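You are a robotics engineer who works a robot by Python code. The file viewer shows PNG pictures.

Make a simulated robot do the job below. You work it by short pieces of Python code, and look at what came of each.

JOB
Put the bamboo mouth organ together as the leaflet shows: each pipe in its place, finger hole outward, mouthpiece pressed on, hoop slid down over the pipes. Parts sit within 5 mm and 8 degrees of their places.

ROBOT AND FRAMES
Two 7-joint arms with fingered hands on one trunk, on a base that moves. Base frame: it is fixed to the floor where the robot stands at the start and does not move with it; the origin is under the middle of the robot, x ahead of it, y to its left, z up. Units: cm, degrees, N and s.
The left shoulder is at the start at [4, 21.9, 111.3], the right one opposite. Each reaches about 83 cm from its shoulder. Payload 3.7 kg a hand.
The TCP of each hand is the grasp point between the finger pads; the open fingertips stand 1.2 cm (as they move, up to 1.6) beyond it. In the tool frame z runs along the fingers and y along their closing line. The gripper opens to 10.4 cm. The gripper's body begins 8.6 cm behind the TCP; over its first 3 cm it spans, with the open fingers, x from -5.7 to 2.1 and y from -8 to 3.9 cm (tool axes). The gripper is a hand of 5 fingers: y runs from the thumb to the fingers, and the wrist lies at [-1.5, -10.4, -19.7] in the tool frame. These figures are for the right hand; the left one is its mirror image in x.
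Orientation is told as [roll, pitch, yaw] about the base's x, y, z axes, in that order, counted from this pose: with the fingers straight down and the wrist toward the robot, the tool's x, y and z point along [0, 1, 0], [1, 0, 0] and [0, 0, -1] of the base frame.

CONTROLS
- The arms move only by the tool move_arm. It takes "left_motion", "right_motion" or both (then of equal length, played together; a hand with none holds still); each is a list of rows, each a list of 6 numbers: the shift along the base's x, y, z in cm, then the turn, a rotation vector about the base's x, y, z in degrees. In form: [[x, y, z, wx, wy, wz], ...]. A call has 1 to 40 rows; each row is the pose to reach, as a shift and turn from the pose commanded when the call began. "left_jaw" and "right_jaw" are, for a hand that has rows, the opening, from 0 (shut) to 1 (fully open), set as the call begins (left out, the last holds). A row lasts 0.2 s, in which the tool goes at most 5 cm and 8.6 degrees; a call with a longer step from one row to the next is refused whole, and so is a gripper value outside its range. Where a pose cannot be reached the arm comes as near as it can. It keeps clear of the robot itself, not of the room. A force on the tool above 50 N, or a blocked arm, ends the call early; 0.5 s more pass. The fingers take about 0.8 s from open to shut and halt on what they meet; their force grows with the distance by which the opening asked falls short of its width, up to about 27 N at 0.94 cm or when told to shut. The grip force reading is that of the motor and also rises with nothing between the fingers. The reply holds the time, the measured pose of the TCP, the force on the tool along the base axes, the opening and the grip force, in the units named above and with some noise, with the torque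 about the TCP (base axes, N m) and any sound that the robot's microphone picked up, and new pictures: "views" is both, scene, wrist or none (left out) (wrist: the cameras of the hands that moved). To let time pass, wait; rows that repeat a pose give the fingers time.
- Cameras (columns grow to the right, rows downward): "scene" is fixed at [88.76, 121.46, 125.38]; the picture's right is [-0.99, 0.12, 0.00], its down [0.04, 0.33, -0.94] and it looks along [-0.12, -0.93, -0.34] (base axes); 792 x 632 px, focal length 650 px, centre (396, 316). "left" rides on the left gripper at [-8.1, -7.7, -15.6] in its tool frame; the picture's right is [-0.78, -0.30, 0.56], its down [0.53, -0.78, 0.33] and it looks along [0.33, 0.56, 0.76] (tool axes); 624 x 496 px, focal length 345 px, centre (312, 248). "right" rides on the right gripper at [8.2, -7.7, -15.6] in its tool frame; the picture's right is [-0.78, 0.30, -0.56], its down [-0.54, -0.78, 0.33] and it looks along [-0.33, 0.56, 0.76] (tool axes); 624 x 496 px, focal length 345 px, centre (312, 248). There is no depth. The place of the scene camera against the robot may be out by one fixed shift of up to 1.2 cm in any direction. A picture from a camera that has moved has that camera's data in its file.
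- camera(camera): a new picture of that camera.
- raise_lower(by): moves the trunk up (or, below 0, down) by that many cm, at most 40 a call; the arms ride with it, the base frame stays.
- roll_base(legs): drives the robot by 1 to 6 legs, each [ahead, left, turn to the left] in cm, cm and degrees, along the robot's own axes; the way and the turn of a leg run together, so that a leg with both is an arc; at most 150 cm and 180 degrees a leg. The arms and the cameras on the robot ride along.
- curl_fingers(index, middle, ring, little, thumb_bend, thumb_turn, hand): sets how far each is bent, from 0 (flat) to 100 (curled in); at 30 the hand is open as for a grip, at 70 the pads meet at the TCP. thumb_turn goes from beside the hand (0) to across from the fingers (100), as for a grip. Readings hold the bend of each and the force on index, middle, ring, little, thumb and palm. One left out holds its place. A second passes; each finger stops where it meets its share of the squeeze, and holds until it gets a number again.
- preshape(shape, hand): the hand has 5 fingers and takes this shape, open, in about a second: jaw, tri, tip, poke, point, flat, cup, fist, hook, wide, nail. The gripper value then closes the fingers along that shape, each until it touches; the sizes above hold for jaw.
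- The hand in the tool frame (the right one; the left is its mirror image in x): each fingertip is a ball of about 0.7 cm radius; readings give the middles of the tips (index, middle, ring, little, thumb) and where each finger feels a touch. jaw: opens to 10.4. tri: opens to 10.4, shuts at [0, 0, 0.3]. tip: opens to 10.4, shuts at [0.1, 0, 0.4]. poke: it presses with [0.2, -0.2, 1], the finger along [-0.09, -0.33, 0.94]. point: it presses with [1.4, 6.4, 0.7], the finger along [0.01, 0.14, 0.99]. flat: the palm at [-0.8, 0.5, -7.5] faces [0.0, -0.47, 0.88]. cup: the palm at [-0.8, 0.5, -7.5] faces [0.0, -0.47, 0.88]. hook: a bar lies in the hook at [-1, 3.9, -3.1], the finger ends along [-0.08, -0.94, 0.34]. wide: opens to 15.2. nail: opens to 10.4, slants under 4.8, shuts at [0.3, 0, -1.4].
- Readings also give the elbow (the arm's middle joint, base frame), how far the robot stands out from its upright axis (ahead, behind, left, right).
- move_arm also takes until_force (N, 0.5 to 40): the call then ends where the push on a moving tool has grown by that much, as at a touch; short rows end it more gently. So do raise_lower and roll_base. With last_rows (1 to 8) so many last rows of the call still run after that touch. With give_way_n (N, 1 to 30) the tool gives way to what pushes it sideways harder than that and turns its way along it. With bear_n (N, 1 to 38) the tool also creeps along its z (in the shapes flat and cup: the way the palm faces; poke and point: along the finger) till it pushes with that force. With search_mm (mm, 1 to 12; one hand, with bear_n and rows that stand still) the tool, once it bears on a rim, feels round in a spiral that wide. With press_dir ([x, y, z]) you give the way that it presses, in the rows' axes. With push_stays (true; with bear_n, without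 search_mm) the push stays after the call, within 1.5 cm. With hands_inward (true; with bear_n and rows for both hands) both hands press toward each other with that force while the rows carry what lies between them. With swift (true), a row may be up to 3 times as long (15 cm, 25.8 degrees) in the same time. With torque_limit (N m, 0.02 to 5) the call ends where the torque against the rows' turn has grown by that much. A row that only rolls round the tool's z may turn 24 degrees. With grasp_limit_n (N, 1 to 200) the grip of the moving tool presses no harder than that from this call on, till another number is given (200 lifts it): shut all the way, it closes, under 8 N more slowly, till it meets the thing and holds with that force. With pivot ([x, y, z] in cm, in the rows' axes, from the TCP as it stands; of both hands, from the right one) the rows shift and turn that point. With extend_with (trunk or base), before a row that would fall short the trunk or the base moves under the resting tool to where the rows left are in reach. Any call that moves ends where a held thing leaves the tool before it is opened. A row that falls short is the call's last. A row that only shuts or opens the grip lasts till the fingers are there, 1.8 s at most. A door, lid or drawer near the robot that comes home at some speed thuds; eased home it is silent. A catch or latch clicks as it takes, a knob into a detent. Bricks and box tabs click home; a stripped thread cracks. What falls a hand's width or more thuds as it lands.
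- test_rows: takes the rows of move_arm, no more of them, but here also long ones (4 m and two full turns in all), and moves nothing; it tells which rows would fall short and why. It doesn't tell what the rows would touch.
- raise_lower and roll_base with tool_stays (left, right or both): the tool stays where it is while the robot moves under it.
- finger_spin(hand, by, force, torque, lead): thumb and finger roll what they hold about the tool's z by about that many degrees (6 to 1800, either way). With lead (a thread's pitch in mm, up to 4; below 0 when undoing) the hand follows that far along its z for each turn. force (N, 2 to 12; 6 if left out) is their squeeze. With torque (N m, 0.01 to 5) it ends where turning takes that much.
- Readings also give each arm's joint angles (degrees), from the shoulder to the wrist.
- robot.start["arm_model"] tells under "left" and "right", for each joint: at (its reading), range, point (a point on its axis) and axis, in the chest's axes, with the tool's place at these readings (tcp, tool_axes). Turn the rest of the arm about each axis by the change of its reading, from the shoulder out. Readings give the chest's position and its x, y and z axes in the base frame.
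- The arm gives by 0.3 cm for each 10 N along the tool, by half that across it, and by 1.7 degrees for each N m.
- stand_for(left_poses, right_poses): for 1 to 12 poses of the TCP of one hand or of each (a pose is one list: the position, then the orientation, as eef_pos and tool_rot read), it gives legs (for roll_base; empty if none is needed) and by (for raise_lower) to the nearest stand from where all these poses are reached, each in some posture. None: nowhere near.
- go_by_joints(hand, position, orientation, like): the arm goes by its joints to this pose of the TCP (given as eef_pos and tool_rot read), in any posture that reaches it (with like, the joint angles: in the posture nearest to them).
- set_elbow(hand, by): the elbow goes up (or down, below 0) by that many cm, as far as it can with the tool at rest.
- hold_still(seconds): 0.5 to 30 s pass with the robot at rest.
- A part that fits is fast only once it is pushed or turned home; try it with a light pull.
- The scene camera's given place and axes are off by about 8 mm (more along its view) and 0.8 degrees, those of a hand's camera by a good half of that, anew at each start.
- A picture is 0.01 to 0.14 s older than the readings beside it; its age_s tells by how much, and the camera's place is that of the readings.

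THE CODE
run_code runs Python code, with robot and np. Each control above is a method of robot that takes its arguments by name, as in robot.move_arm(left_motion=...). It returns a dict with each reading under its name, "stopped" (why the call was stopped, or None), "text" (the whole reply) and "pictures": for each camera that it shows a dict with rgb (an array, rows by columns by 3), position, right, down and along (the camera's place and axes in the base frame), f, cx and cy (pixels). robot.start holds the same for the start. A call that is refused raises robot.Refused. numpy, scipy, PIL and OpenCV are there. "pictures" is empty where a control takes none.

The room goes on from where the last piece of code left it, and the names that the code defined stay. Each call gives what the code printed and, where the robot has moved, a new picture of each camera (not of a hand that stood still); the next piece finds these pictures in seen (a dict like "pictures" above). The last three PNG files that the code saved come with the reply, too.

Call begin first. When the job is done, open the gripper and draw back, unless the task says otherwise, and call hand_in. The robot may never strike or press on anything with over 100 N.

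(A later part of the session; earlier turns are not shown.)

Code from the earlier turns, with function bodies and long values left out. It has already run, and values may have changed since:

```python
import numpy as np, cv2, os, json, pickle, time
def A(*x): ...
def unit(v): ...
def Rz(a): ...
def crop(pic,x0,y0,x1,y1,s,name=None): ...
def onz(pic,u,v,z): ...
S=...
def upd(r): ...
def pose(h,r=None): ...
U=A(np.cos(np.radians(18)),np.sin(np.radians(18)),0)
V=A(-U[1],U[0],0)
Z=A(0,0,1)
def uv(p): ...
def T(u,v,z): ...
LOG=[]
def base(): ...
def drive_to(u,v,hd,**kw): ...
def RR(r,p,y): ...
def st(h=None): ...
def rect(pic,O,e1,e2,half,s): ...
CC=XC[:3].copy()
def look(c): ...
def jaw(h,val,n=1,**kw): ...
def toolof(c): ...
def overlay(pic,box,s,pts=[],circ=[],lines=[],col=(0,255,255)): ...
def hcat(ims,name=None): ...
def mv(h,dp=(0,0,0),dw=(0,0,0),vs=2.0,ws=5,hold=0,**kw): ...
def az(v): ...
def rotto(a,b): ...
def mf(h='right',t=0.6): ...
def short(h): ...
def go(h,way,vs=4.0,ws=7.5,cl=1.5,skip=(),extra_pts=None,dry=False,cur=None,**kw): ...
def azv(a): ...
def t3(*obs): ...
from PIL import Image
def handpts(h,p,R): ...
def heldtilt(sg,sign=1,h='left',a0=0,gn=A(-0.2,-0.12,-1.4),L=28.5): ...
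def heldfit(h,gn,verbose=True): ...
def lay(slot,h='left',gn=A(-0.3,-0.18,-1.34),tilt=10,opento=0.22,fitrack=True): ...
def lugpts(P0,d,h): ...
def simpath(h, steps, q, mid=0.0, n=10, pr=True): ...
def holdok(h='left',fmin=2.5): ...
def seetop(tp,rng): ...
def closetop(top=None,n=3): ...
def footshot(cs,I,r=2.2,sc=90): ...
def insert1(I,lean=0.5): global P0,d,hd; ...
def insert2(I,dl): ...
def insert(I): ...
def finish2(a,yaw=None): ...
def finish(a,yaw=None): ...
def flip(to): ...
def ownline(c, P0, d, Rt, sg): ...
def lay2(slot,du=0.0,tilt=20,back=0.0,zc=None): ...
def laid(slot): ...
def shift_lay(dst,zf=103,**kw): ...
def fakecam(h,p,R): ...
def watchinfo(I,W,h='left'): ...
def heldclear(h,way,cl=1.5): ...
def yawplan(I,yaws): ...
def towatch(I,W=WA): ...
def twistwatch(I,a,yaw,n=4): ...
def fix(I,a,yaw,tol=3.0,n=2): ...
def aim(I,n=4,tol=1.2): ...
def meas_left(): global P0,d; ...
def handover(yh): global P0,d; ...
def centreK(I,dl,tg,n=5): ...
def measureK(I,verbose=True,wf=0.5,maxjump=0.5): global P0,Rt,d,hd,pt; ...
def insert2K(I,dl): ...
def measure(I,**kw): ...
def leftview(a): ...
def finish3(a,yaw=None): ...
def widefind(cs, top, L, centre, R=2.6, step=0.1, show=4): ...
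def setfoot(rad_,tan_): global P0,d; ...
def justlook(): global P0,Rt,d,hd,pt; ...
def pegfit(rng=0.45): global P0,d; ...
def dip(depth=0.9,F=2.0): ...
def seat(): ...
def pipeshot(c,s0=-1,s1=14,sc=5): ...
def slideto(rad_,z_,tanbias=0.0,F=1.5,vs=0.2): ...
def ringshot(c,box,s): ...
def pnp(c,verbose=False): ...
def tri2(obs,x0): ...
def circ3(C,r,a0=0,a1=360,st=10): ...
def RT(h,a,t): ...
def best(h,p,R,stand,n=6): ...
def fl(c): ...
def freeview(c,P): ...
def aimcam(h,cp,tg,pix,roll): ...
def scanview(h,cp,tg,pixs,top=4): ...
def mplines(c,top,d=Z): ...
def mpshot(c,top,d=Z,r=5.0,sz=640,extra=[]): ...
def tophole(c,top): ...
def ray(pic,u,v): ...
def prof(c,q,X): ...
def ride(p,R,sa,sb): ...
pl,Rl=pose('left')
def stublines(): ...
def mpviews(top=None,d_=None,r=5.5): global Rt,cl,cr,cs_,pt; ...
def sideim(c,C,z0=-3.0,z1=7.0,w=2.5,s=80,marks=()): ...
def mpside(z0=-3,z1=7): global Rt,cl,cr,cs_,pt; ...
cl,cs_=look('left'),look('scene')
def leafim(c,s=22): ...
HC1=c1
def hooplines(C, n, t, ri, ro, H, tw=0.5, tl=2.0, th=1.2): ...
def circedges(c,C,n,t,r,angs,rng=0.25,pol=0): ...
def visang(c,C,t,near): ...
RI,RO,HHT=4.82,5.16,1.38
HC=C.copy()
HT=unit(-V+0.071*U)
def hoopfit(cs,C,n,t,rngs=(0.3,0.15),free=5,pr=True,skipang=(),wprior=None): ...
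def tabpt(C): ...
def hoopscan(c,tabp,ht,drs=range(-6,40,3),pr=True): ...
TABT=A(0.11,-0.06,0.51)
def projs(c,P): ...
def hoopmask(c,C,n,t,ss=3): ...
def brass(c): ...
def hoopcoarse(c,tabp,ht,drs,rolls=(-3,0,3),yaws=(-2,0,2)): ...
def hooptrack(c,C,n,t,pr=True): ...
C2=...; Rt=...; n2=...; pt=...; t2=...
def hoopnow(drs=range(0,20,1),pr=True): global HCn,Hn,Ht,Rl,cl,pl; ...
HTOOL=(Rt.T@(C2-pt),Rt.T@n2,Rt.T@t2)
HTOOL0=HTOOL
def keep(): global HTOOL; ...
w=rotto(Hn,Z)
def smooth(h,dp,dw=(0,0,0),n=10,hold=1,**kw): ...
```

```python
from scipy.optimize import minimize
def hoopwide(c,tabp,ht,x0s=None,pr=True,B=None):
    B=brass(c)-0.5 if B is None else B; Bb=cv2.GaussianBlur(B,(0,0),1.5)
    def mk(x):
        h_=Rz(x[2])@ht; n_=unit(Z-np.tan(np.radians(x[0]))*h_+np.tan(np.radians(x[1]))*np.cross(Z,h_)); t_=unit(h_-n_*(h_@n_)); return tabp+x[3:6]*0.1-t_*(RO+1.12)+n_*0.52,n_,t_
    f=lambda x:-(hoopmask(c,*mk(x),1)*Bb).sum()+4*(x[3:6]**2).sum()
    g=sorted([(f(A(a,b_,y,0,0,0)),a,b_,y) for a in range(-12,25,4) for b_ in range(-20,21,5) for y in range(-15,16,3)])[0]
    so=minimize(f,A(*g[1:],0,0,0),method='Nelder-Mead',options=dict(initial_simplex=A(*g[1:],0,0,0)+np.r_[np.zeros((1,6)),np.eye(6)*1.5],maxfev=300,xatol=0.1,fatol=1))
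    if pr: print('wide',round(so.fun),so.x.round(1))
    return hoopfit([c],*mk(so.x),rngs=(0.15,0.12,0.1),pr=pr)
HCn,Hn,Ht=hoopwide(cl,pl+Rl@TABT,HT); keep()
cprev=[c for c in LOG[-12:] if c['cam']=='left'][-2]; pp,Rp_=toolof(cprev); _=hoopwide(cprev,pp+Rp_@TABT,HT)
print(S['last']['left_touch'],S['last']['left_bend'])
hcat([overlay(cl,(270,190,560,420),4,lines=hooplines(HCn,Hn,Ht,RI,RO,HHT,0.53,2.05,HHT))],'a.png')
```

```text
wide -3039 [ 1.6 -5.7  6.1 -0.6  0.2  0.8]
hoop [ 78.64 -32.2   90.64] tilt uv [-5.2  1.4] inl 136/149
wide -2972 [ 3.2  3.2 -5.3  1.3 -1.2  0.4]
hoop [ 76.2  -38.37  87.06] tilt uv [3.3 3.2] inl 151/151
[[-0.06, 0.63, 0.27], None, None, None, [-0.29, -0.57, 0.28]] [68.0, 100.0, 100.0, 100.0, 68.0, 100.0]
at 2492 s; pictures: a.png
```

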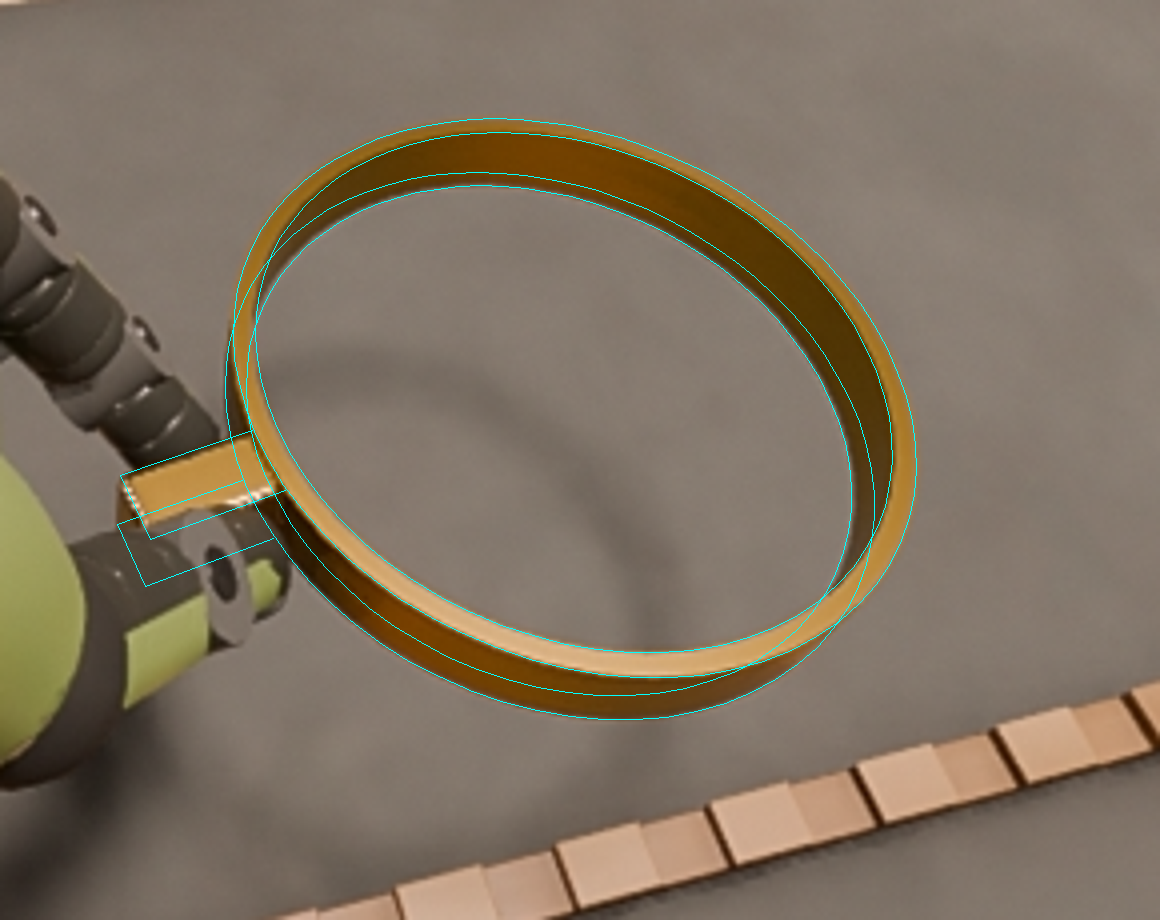

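```python
smooth('left',-Z*3.2-U*5+V*2,n=16)
rec=[]
for k in range(24):
    mf('left',1.0); c=look('left'); r=S['last']; rec.append((r['t'],c))
    B=brass(c)[200:400,380:530]; yy,xx=np.mgrid[200:400,380:530]
    print('%.1f'%r['t'],A(r['left_fingertips'][0]),A(r['left_fingertips'][4]),r['left_finger forces'][0],r['left_finger forces'][4],'cen %.1f %.1f'%((B*xx).sum()/B.sum(),(B*yy).sum()/B.sum()))
```

```text
2496.9 [-0.06  0.96  0.3 ] [ 0.1  -0.94  0.37] 26.6 26.8 cen 449.7 313.1
2497.9 [-0.06  0.96  0.3 ] [ 0.1  -0.94  0.37] 26.6 26.7 cen 449.7 313.1
2498.9 [-0.12  0.85  0.31] [-0.54 -1.    0.28] 23.6 23.5 cen 438.8 290.7
2499.9 [-0.05  0.96  0.33] [-0.42 -1.01  0.35] 24.9 24.7 cen 439.6 293.1
2500.9 [-0.27  0.66  0.3 ] [ 1.09 -0.72  0.07] 27.8 27.7 cen 461.3 333.9
2501.9 [-0.04  0.91  0.37] [-0.41 -1.16  0.32] 24.3 24.3 cen 441.1 298.1
code293:6: RuntimeWarning: invalid value encountered in scalar divide
  print('%.1f'%r['t'],A(r['left_fingertips'][0]),A(r['left_fingertips'][4]),r['left_finger forces'][0],r['left_finger forces'][4],'cen %.1f %.1f'%((B*xx).sum()/B.sum(),(B*yy).sum()/B.sum()))
2502.9 [-0.23  0.05  0.33] [-1.3   0.58 -0.11] 0.1 0.0 cen nan nan
2503.9 [-0.47 -0.61 -0.1 ] [-1.37  0.97 -0.28] 0.0 0.0 cen nan nan
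2504.9 [-0.47 -0.61 -0.1 ] [-1.37  0.97 -0.28] 0.1 0.0 cen nan nan
2505.9 [-0.47 -0.61 -0.1 ] [-1.37  0.97 -0.28] 0.0 0.0 cen nan nan
2506.9 [-0.47 -0.61 -0.1 ] [-1.37  0.97 -0.28] 0.1 0.0 cen nan nan
2507.9 [-0.47 -0.61 -0.1 ] [-1.37  0.97 -0.28] 0.1 0.0 cen nan nan
2508.9 [-0.47 -0.61 -0.1 ] [-1.37  0.97 -0.28] 0.0 0.1 cen nan nan
2509.9 [-0.47 -0.61 -0.1 ] [-1.37  0.97 -0.28] 0.0 0.0 cen nan nan
2510.9 [-0.47 -0.61 -0.1 ] [-1.37  0.97 -0.28] 0.0 0.0 cen nan nan
2511.9 [-0.47 -0.61 -0.1 ] [-1.37  0.97 -0.28] 0.0 0.0 cen nan nan
2512.9 [-0.47 -0.61 -0.1 ] [-1.37  0.97 -0.28] 0.0 0.0 cen nan nan
2513.9 [-0.47 -0.61 -0.1 ] [-1.37  0.97 -0.28] 0.0 0.1 cen nan nan
2514.9 [-0.47 -0.61 -0.1 ] [-1.37  0.97 -0.28] 0.0 0.1 cen nan nan
2515.9 [-0.47 -0.61 -0.1 ] [-1.37  0.97 -0.28] 0.0 0.1 cen nan nan
2516.9 [-0.47 -0.61 -0.1 ] [-1.37  0.97 -0.28] 0.1 0.1 cen nan nan
2517.9 [-0.47 -0.61 -0.1 ] [-1.37  0.97 -0.28] 0.0 0.0 cen nan nan
2518.9 [-0.47 -0.61 -0.1 ] [-1.37  0.97 -0.28] 0.0 0.0 cen nan nan
2519.9 [-0.47 -0.61 -0.1 ] [-1.37  0.97 -0.28] 0.1 0.0 cen nan nan
at 2520 s; pictures: scene, left
```

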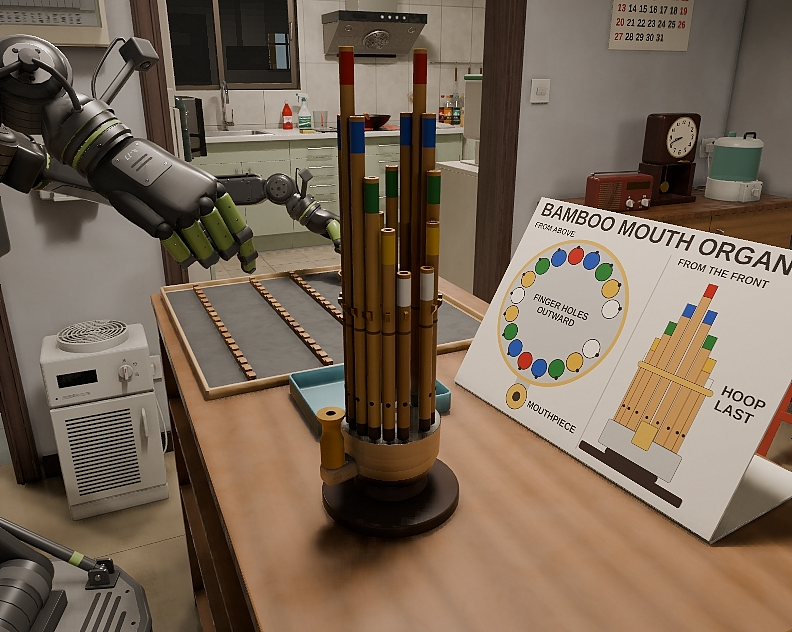

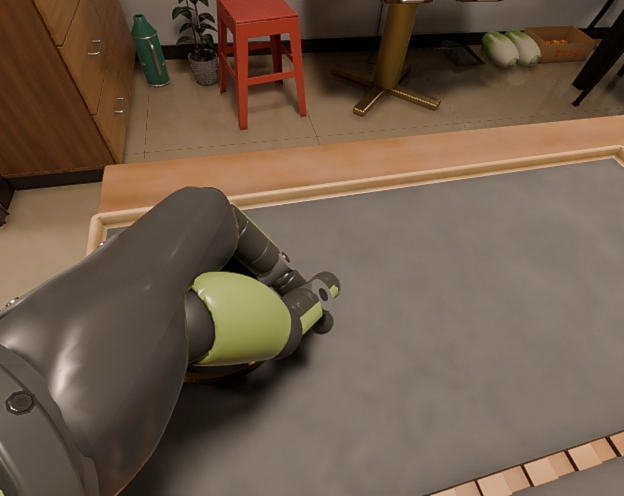

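```python
hcat([crop(rec[k][1],120,190,540,480,1) for k in (4,5,6,7)],'a.png')
print(S['last']['text'][:900])
c=look('right'); sc=look('scene'); hcat([crop(sc,270,190,400,320,6),crop(rec[-1][1],150,300,330,430,5)],'b.png')
```

```text
t: 2519.9
left_eef_pos: [82.42, -11.8, 87.71]
left_tool_rot: [-38.8, 1.1, -158.0]
left_contact_force: [-0.3, -0.7, 0.5]
left_mean force: [-0.01, -0.12, -0.07]
left_torque: [0.01, 0.02, -0.03]
left_opening: 0.01
left_grasp_force: 27.2
left_shape: tip
left_bend: [74.0, 100.0, 100.0, 100.0, 74.0, 97.0]
left_finger forces: [0.1, 0.1, 0.1, 0.1, 0.0, 0.0]
left_fingertips: [[-0.47, -0.61, -0.1], [0.8, -0.17, -5.83], [2.51, -0.38, -6.44], [3.7, -0.64, -7.12], [-1.37, 0.97, -0.28]]
left_joint angles: [56.5, 45.5, -46.9, 61.2, 74.6, -44.1, 37.1]
left_elbow: [126.63, -22.44, 101.59]
right_eef_pos: [98.42, 57.04, 108.01]
right_tool_rot: [30.2, -0.1, 137.9]
right_contact_force: [0.1, -0.5, 0.7]
right_mean force: [-0.08, 0.29, -0.17]
right_torque: [0.0, 0.0, -0.02]
right_opening: 3.88
right_grasp_force: 0.1
right_shape: tip
right_bend: [55.0, 93.0, 95.0, 96.0, 55.0, 100.0]
right_finger forces: [0.0, 0
at 2520 s; pictures: a.png, b.png
```

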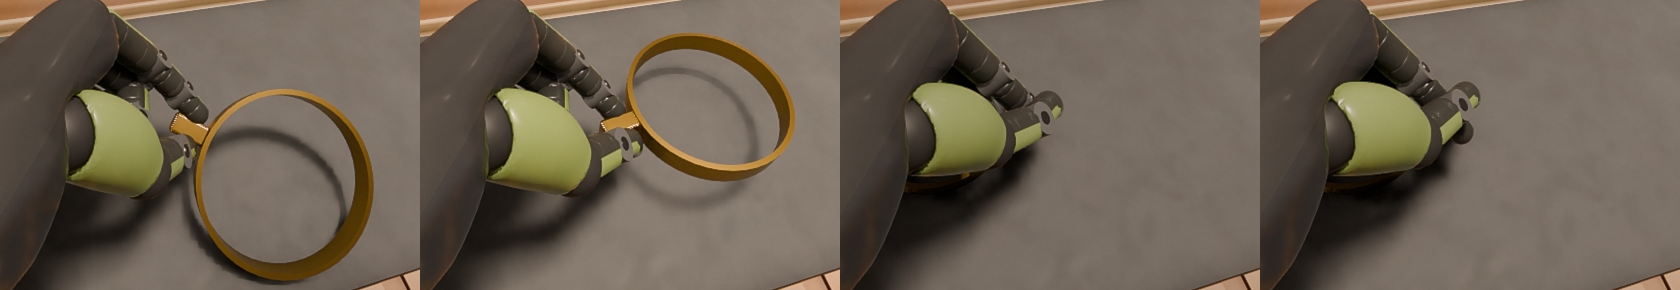

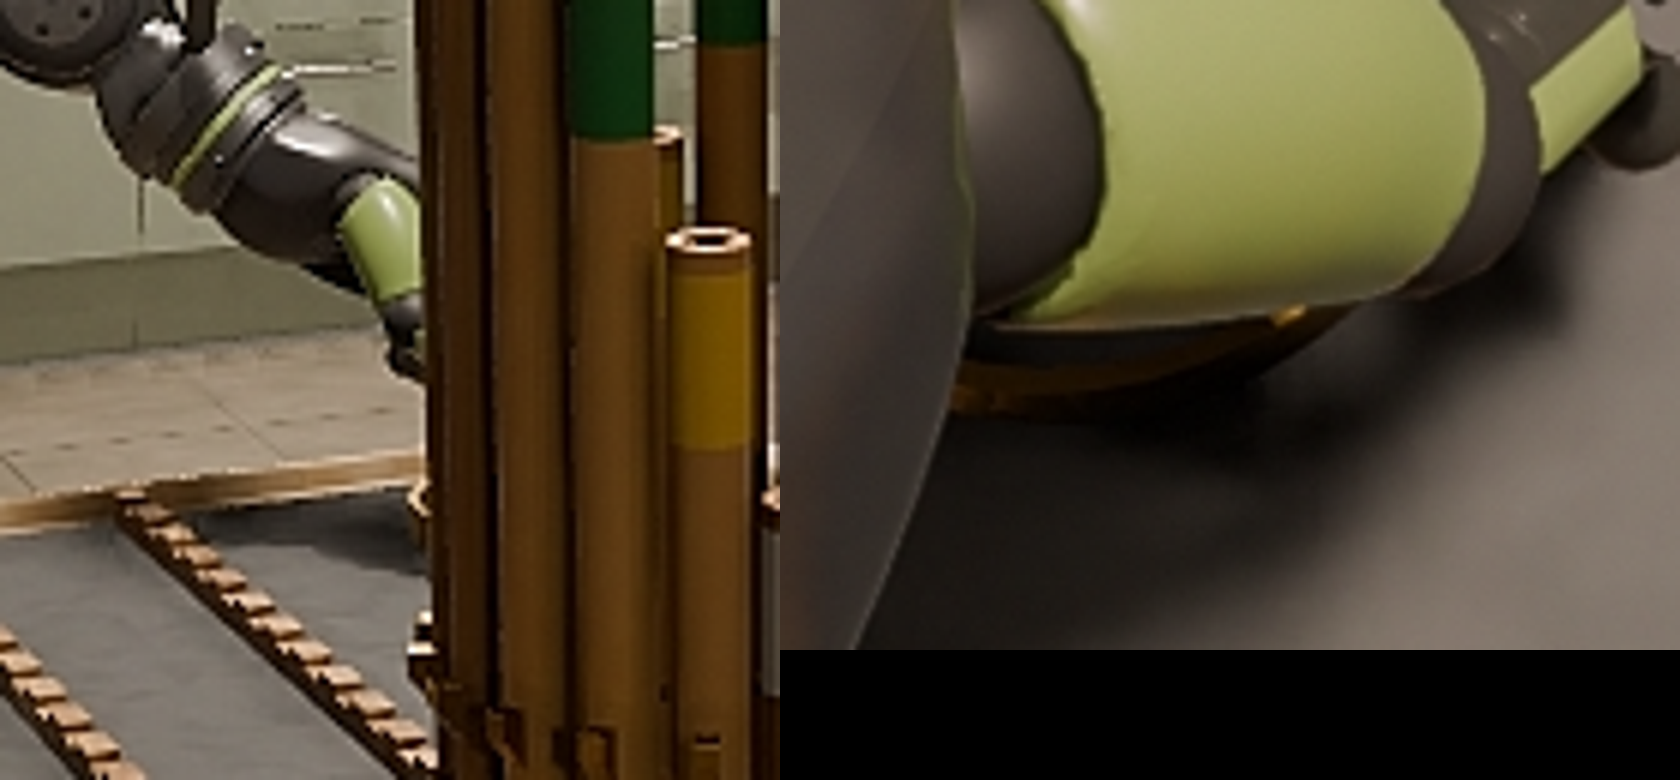

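```python
mv('left',Z*3,vs=0.6,until_force=3); jaw('left',0.3,n=4,grasp_limit_n=10); print(short('left'))
go('left',[(T(76,-52,96),RT('left',-90,30))],vs=2,ws=3); mf('left',0.5)
c=look('left'); Image.fromarray(c['rgb']).resize((1248,992),Image.LANCZOS).save('a.png')
```

```text
STOPPED stopped in row 1 (left hand): the held thing left the tool; the commanded pose is now the measured one
op 3.29 gf 0.1 ff [0.0, 0.0] [[0.0, 2.31, 0.41], [-0.04, -2.4, 0.31]]
at 2525 s; pictures: scene, left, a.png
```

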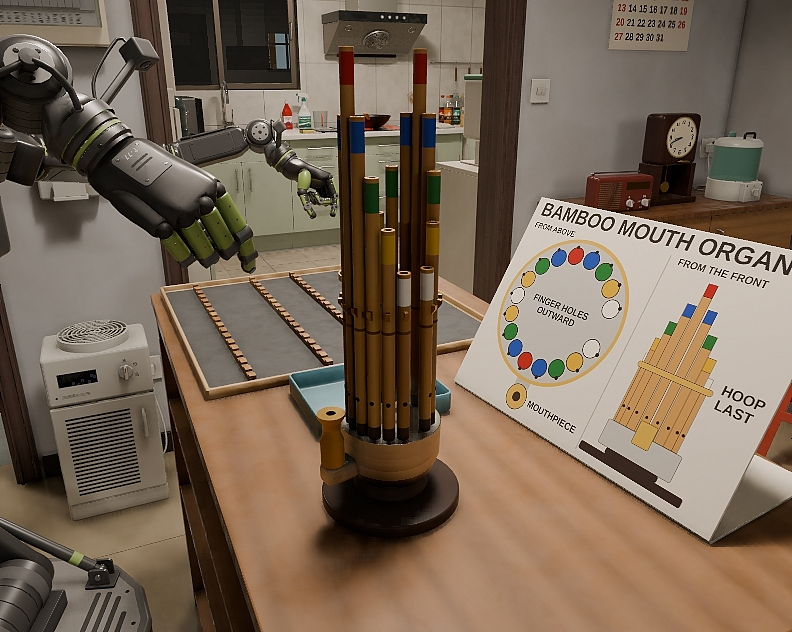

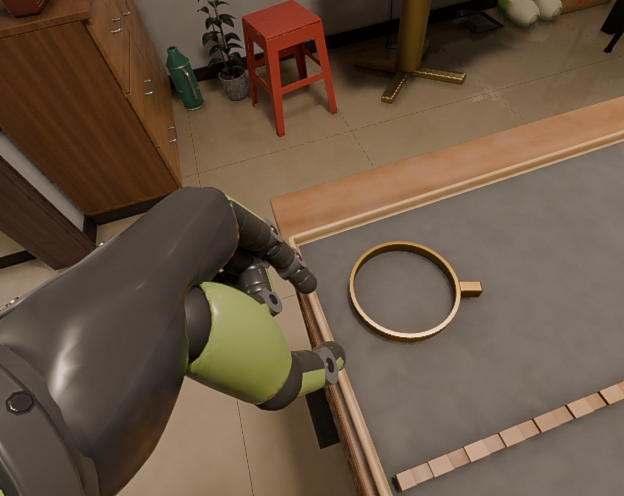

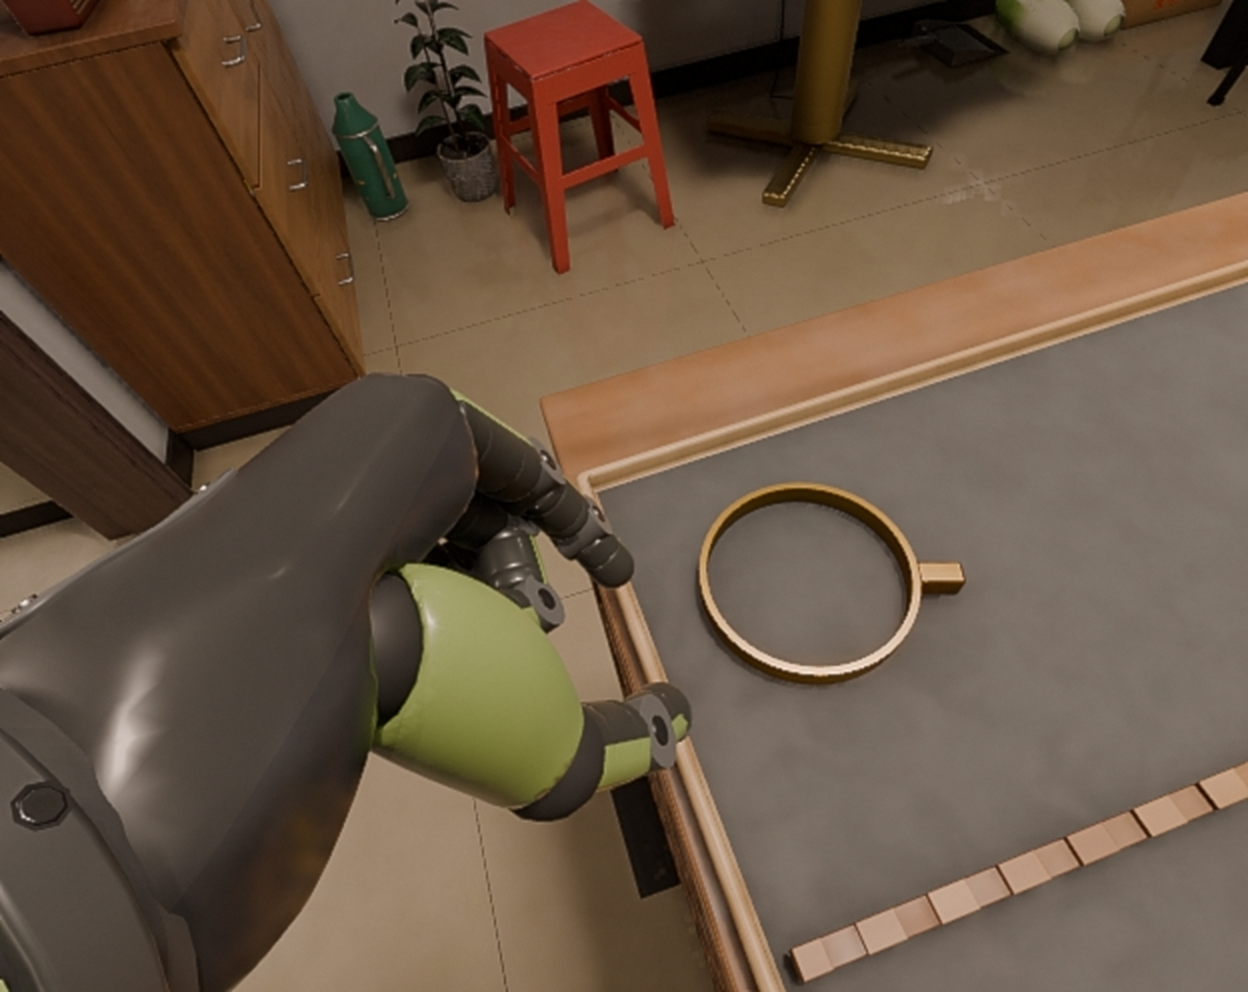

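```python
Cg=onz(c,405,290,83.95); tp=onz(c,472,286,83.95); print(uv(Cg),uv(tp),az(tp-Cg))
HT=unit((tp-Cg)*A(1,1,0)); C1,n1,t1=hoopfit([c],Cg,Z,HT,rngs=(0.35,0.2,0.15),free=2)
d0=HC1['position']-HC; pl,Rl=toolof(HC1); go('left',[(pl+(C1-HC)+Z*0.5,Rl)],vs=1.5,ws=3,cl=0.5); mf('left',0.6); c=look('left')
C1,n1,t1=hoopfit([c],C1,Z,HT,rngs=(0.35,0.2,0.15),free=2); hoopfit([c],C1,Z,HT)
def rads(c,C,t):
    a0=visang(c,C,t,True); o={}
    for nm,r,h,angs in (('ro',RO,0,range(30,331,5)),('ri',RI,0,range(30,331,5)),('rib',RI,-HHT,a0+180+np.arange(-45,46,5)),('rob',RO,-HHT,a0+np.arange(-30,31,5))):
        o[nm]=round(float(np.median([e[1] for e in circedges(c,C+h*Z,Z,t,r,angs,0.15)])),3)
    return o
Cb,_,_=hoopfit([HC1],HC,Z,unit(-V+0.071*U),free=2); print('before',rads(HC1,Cb,unit(-V+0.071*U))); print('now   ',rads(c,C1,HT))
hcat([Image.fromarray(rect(HC1,Cb,V,U,7.6,56)),Image.fromarray(rect(c,C1,V,U,7.6,56))],'a.png')
```

```text
[ 71.43 -42.54  83.95] [ 73.19 -36.6   83.95] -106.48401028367032
hoop [ 71.33 -42.47  83.95] tilt uv [0. 0.] inl 35/95
hoop [ 71.26 -42.68  83.95] tilt uv [0. 0.] inl 47/108
hoop [ 71.01 -42.52  83.29] tilt uv [ 1.8 -2.7] inl 66/112
hoop [ 75.29 -38.42  83.96] tilt uv [0. 0.] inl 151/151
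before {'ro': 5.16, 'ri': 4.8, 'rib': 4.87, 'rob': 5.13}
now    {'ro': 5.14, 'ri': 4.86, 'rib': 4.86, 'rob': 5.09}
at 2527 s; pictures: scene, left, a.png
```

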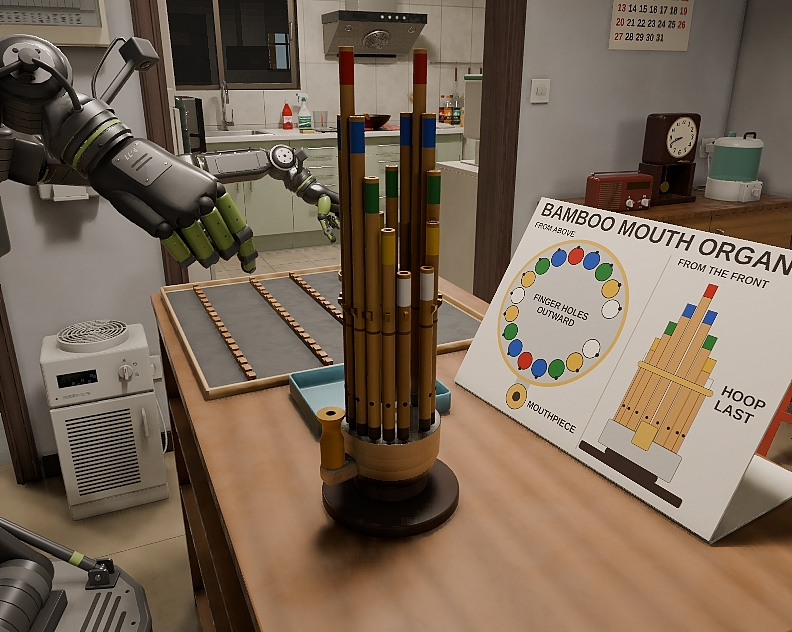

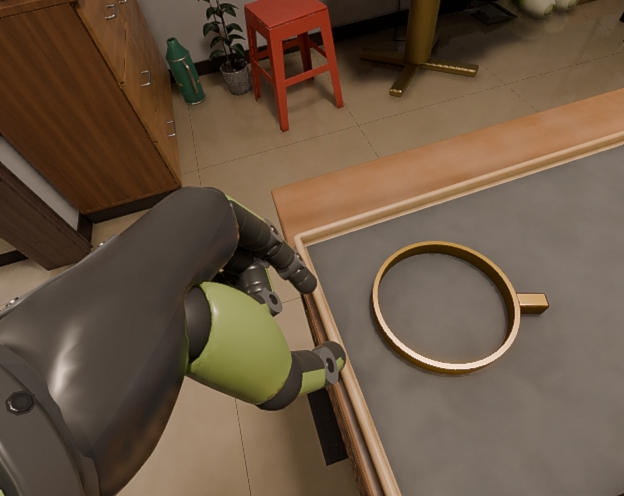

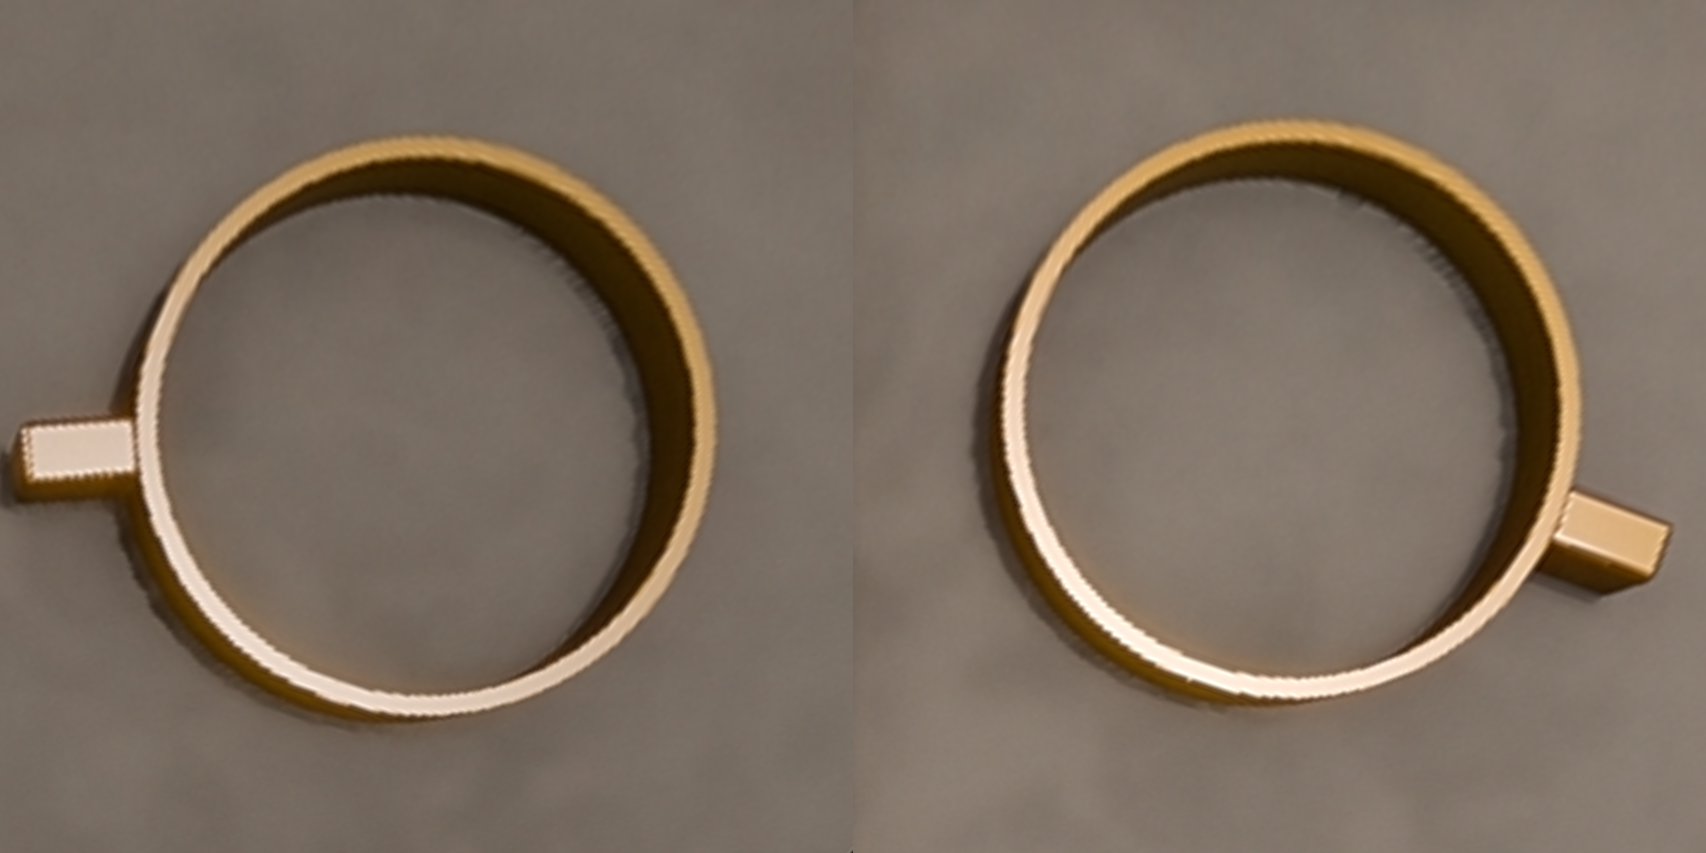

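```python
C1,n1,t1=hoopfit([c],C1+V*0.24-U*0.3,Z,HT,rngs=(0.15,0.12,0.1),free=2); hoopfit([c],C1,Z,HT,rngs=(0.12,0.1)); print('now',rads(c,C1,HT)); HC=C1
im=rect(c,C1+HT*6.2,HT,np.cross(Z,HT),2.0,150); Image.fromarray(im).save('a.png')
TP=HC+HT*6.6-Z*0.45
for stand in ((147,-38,180,108),(147,-50,180,108),(147,-50,180,100),(150,-45,200,105),(150,-35,200,105),(150,-30,215,105)):
    print(stand,best('right',TP,RT('right',az(-HT),15),stand))
for stand in ((146,9,180,122.8),(146,20,180,122.8),(150,0,180,122.8)):
    for a in (-65,-76,-90): print(stand,a,[best('right',CC*A(1,1,0)+azv(a)*6.6+Z*z,RT('right',a+180,15),stand,n=4) for z in (130,105.6)])
```

```text
hoop [ 70.97 -42.44  83.95] tilt uv [0. 0.] inl 142/154
hoop [ 70.92 -42.4   83.82] tilt uv [ 0.3 -0.2] inl 154/154
now {'ro': 5.15, 'ri': 4.79, 'rib': 4.85, 'rob': 5.11}
(147, -38, 180, 108) (11, [84, -10, -86, 13, 67, -49, 52])
(147, -50, 180, 108) (37, [83, 14, -85, 39, 65, -51, 54])
(147, -50, 180, 100) (38, [92, 15, -89, 41, 72, -57, 52])
(150, -45, 200, 105) (57, [87, 42, -90, 61, 62, -57, 70])
(150, -35, 200, 105) (49, [82, 26, -79, 51, 52, -63, 72])
(150, -30, 215, 105) (46, [81, 46, -79, 68, 49, -69, 83])
(146, 9, 180, 122.8) -65 [(25, [113, 55, -74, 73, 108, -90, 6]), (49, [75, 68, -68, 95, 98, -61, 3])]
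(146, 9, 180, 122.8) -76 [(27, [115, 59, -75, 82, 103, -88, 20]), (41, [76, 72, -70, 103, 90, -58, 20])]
(146, 9, 180, 122.8) -90 [(27, [118, 63, -77, 92, 96, -88, 38]), (31, [81, 77, -77, 113, 77, -57, 44])]
(146, 20, 180, 122.8) -65 [(31, [112, 47, -74, 82, 104, -84, 22]), (41, [82, 58, -76, 103, 87, -58, 24])]
(146, 20, 180, 122.8) -76 [(32, [116, 50, -77, 90, 100, -83, 37]), (33, [83, 61, -78, 111, 76, -59, 43])]
(146, 20, 180, 122.8) -90 [(31, [123, 52, -84, 99, 95, -84, 56]), (24, [84, 62, -80, 120, 64, -65, 67])]
(150, 0, 180, 122.8) -65 [(19, [114, 48, -74, 44, 105, -96, -16]), (49, [81, 64, -73, 71, 109, -66, -18])]
(150, 0, 180, 122.8) -76 [(24, [114, 55, -75, 58, 102, -91, 0]), (54, [78, 70, -71, 81, 101, -61, -2])]
(150, 0, 180, 122.8) -90 [(26, [116, 61, -77, 72, 95, -89, 19]), (51, [80, 76, -75, 93, 89, -56, 21])]
at 2527 s; pictures: a.png
```

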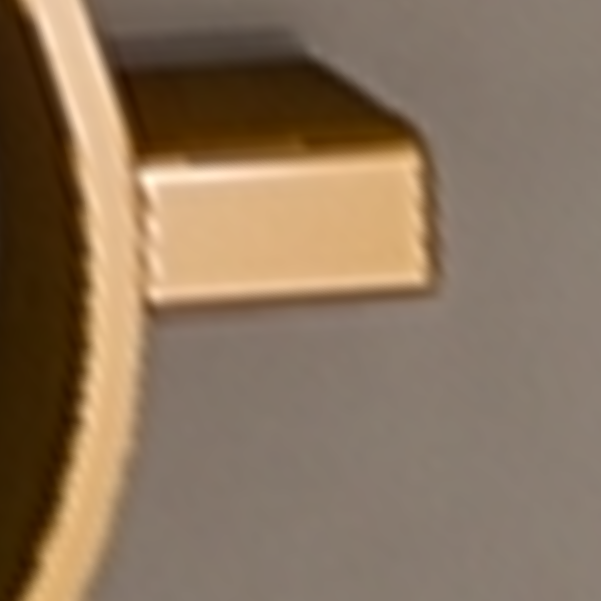

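```python
HT=Rz(-4.4)@HT; print(az(HT))
p0,Ra=pose('left'); go('left',[(p0+Z*8+U*5,Ra),(T(104,-30,108),RR(10,0,-55))],vs=3,ws=6); r=upd(robot.set_elbow(hand='left',by=-12)); st('left'); base()
drive_to(150.3,-26.1,180); st()
drive_to(147,-49,180); st()
```

```text
-110.8840102836703
left uv [104.06 -30.05 107.94] rpy [ 10.    0.1 -55.2] F [ 0.  -0.4  0.1] op 3.29 q [  66   37  -26  124   68 -114   19] elb [110. -56. 105.]
base uv [150.32 -26.11] head-18 161.8 chest [149.98 -26.28 113.32] 161.59 out [56.3, 36.2, 47.6, 58.8] trunk [-37.1, 10.1]
base uv [150.05 -26.62] head-18 -180.4 chest [149.97 -26.33 113.32] -180.52 out [56.3, 36.2, 47.7, 58.8] trunk [-37.1, 10.0]
left uv [107.33 -44.02 107.88] rpy [ 10.1   0.3 -37.4] F [ 0.6  0.1 -0.7] op 3.29 q [  66   37  -26  124   68 -114   19] elb [121. -66. 105.]
right uv [ 97.7    9.46 107.91] rpy [ 30.3  -0.1 -42.2] F [-0.1 -0.3 -0.7] op 3.88 q [109  75 -91 110  68 -71  90] elb [137.  26. 116.]
base uv [146.99 -49.19] head-18 -180.6 chest [146.98 -49.16 113.42] -180.55 out [56.3, 36.2, 47.9, 58.6] trunk [-37.1, 10.0]
left uv [104.31 -66.75 107.96] rpy [ 10.    0.3 -37.4] F [ 0.6 -0.6 -0.4] op 3.29 q [  66   37  -26  124   68 -114   19] elb [118. -89. 105.]
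right uv [ 94.66 -13.3  108.12] rpy [ 30.3  -0.1 -42.3] F [ 0.3 -0.2  0.1] op 3.88 q [109  75 -91 110  68 -71  90] elb [134.   3. 117.]
at 2536 s; pictures: scene, right, left
```

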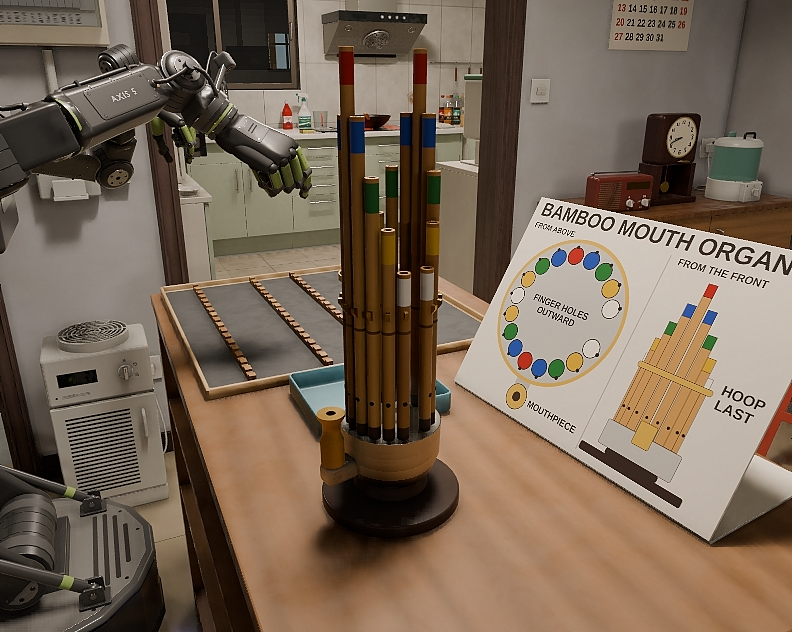

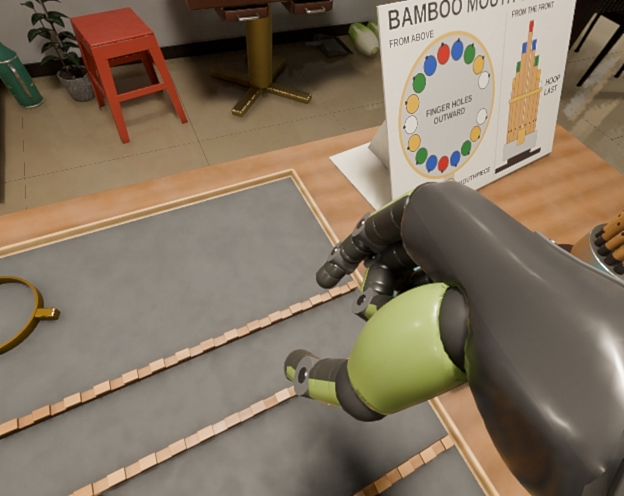

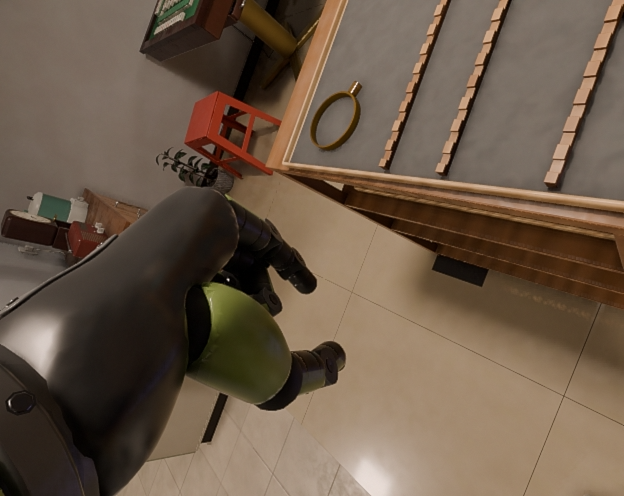

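```python
r=upd(robot.raise_lower(by=-6)); base()
r=upd(robot.preshape(shape='tri',hand='right')); jaw('right',0.1,n=4,grasp_limit_n=12); print(S['last']['right_fingertips'],short('right'))
jaw('right',0.22,n=3); print(S['last']['right_fingertips'])
TILT=15; Rh=RT('right',az(-HT),TILT); GI=A(0.9,0,0.42)
def idxpt(C): return C+HT*5.78+Z*(82.55+1.2-C[2])
go('right',[(T(80,-30,97),Rh),(idxpt(HC)-Rh@GI+Z*3.0,Rh)],vs=3,ws=5,cl=-0.5); st('right'); mf('right',0.6)
c=look('right'); pt,Rt=toolof(c); C1,n1,t1=hoopfit([c],HC,Z,HT,rngs=(0.25,0.15,0.1),free=2); hoopfit([c],C1,Z,HT,rngs=(0.12,0.1)); print(Rt.T@(idxpt(C1)-pt)-GI)
hcat([overlay(c,(70,170,370,420),4,lines=hooplines(C1,Z,HT,RI,RO,HHT,0.52,2.0,HHT))],'a.png')
```

```text
base uv [146.99 -49.19] head-18 -180.7 chest [146.96 -48.91 107.49] -180.56 out [56.4, 39.2, 47.8, 58.7] trunk [-31.1, 16.0]
[[0.87, 1.18, 0.5], [-0.88, 1.26, 0.39], [-2.47, -0.72, -5.52], [-3.59, -0.73, -6.2], [-0.04, -1.29, 0.26]] op 1.05 gf 0.0 ff [0.0, 0.0, 0.0] [[0.87, 1.18, 0.5], [-0.88, 1.26, 0.39], [-0.04, -1.29, 0.26]]
[[0.88, 1.85, 0.41], [-0.88, 1.79, 0.45], [-2.47, -0.72, -5.52], [-3.59, -0.73, -6.2], [-0.03, -1.89, 0.32]]
right uv [ 73.16 -36.12  86.97] rpy [ 14.9   0.  -21. ] F [ 0.1 -0.6  0.4] op 2.26 q [ 90  14 -94  44  69 -54  63] elb [112. -21. 108.]
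hoop [ 70.87 -42.54  83.95] tilt uv [0. 0.] inl 74/142
hoop [ 70.78 -42.6   83.7 ] tilt uv [ 0.7 -0.3] inl 138/147
[-0.66 -0.08  2.97]
at 2546 s; pictures: scene, right, left, a.png
```

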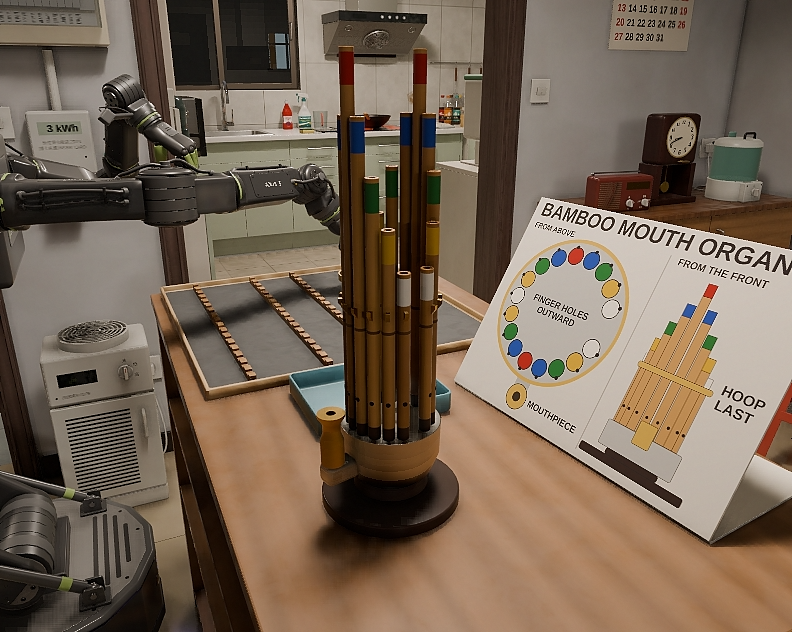

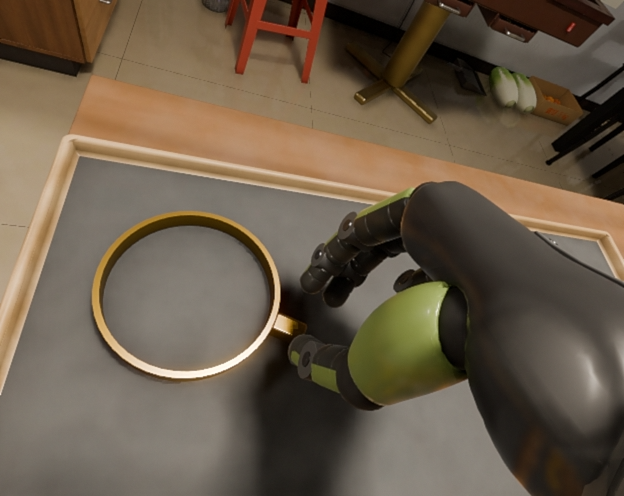

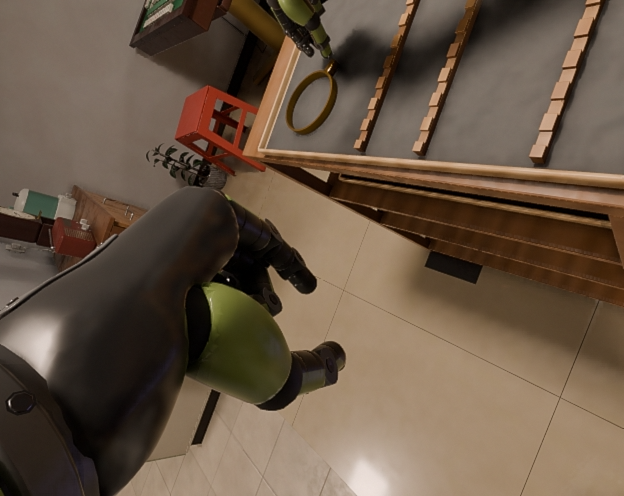

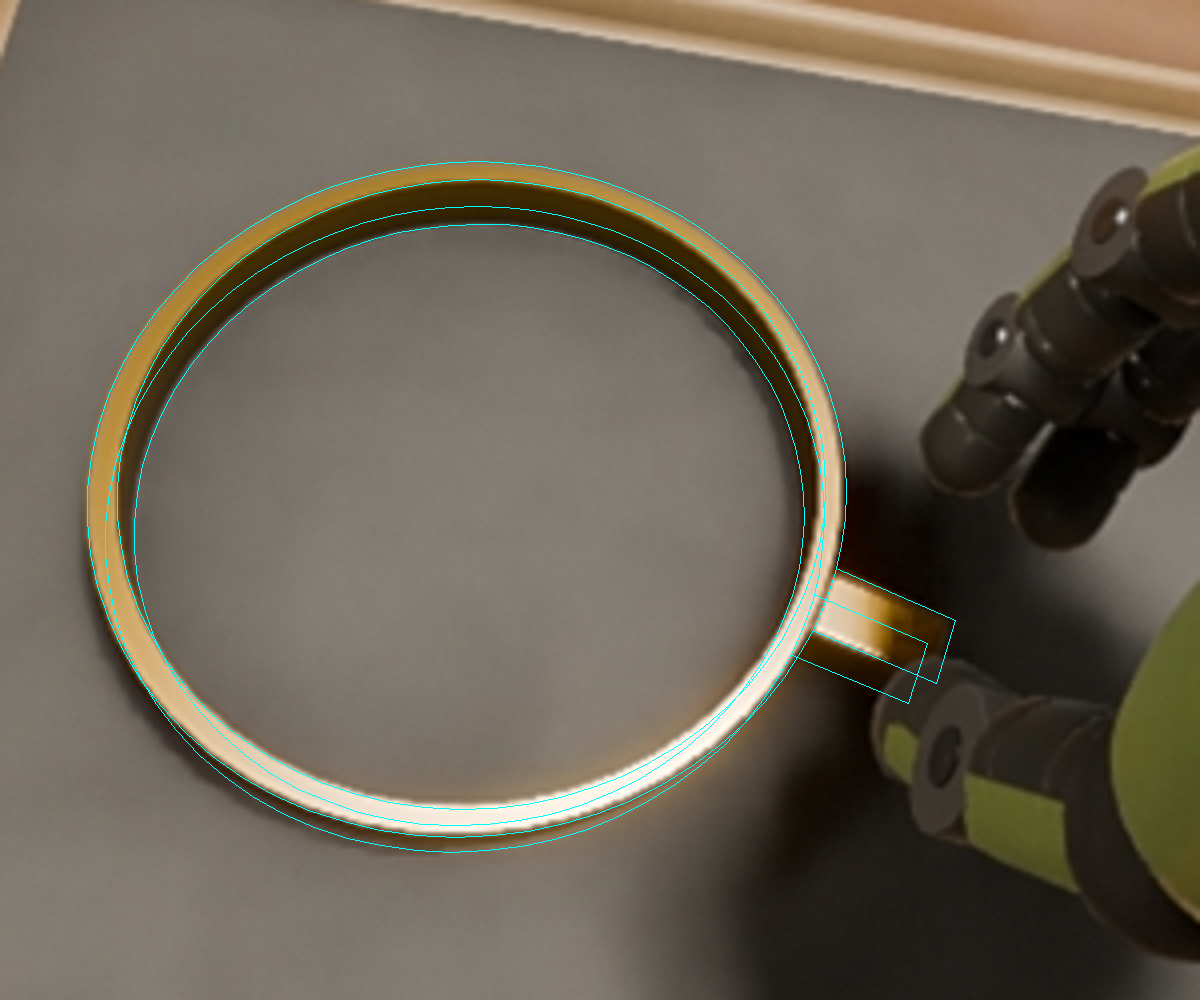

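```python
def tipsrel(c,C,n,t,h='right'):
    pt,Rt=toolof(c); b=np.cross(n,t); T_=S['last'][h+'_fingertips']
    return [np.round([(pt+Rt@A(T_[k])-C)@a for a in (t,b,n)],2).tolist() for k in (0,1,4)]
C1,n1,t1=hoopfit([c],C1,Z,HT,rngs=(0.12,0.1),free=3); print(tipsrel(c,C1,Z,HT)); f0=mf('right',0.6)
tr=tipsrel(c,C1,Z,HT); mv('right',HT*(5.74-tr[0][0])-np.cross(Z,HT)*(tr[0][1]+tr[2][1])/2-Z*(tr[1][2]-0.5),vs=0.5,hold=2); mf('right',0.5)
c=look('right'); C1,n1,t1=hoopfit([c],C1,Z,HT,rngs=(0.2,0.12,0.1),free=3); tr=tipsrel(c,C1,Z,HT); print(tr)
mv('right',HT*(5.74-tr[0][0])-np.cross(Z,HT)*(tr[0][1]+tr[2][1])/2-Z*0.3,vs=0.3,hold=1)
r=mv('right',-Z*(tr[1][2]-0.3+0.85),vs=0.12,until_force=1.2,hold=1); print(mf('right',0.6)-f0,short('right'))
c=look('right'); C1,n1,t1=hoopfit([c],C1,Z,HT,rngs=(0.2,0.12,0.1),free=3); tr=tipsrel(c,C1,Z,HT); print(tr)
hcat([overlay(c,(70,160,370,410),4,lines=hooplines(C1,Z,HT,RI,RO,HHT,0.52,2.0,HHT))],'a.png')
```

```text
hoop [ 70.79 -42.59  83.76] tilt uv [0. 0.] inl 141/149
[[6.0, 1.87, 3.03], [7.69, 1.81, 2.54], [6.89, -1.87, 2.89]]
hoop [ 70.84 -42.55  83.83] tilt uv [0. 0.] inl 134/151
[[5.66, 1.82, 0.76], [7.35, 1.76, 0.27], [6.56, -1.92, 0.61]]
STOPPED stopped in row 6 (right hand): the force on the tool changed by as much as was asked; the commanded pose now lies on the row's line, as far along as the tool got
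[ 0.01 -0.34  0.91] op 2.33 gf 0.2 ff [0.1, 0.6, 0.0] [[0.88, 1.85, 0.41], [-0.84, 1.86, 0.48], [-0.03, -1.89, 0.32]]
hoop [ 70.78 -42.56  83.77] tilt uv [0. 0.] inl 132/152
[[5.85, 1.85, 0.03], [7.49, 1.86, -0.48], [6.75, -1.89, -0.12]]
at 2552 s; pictures: scene, right, a.png
```

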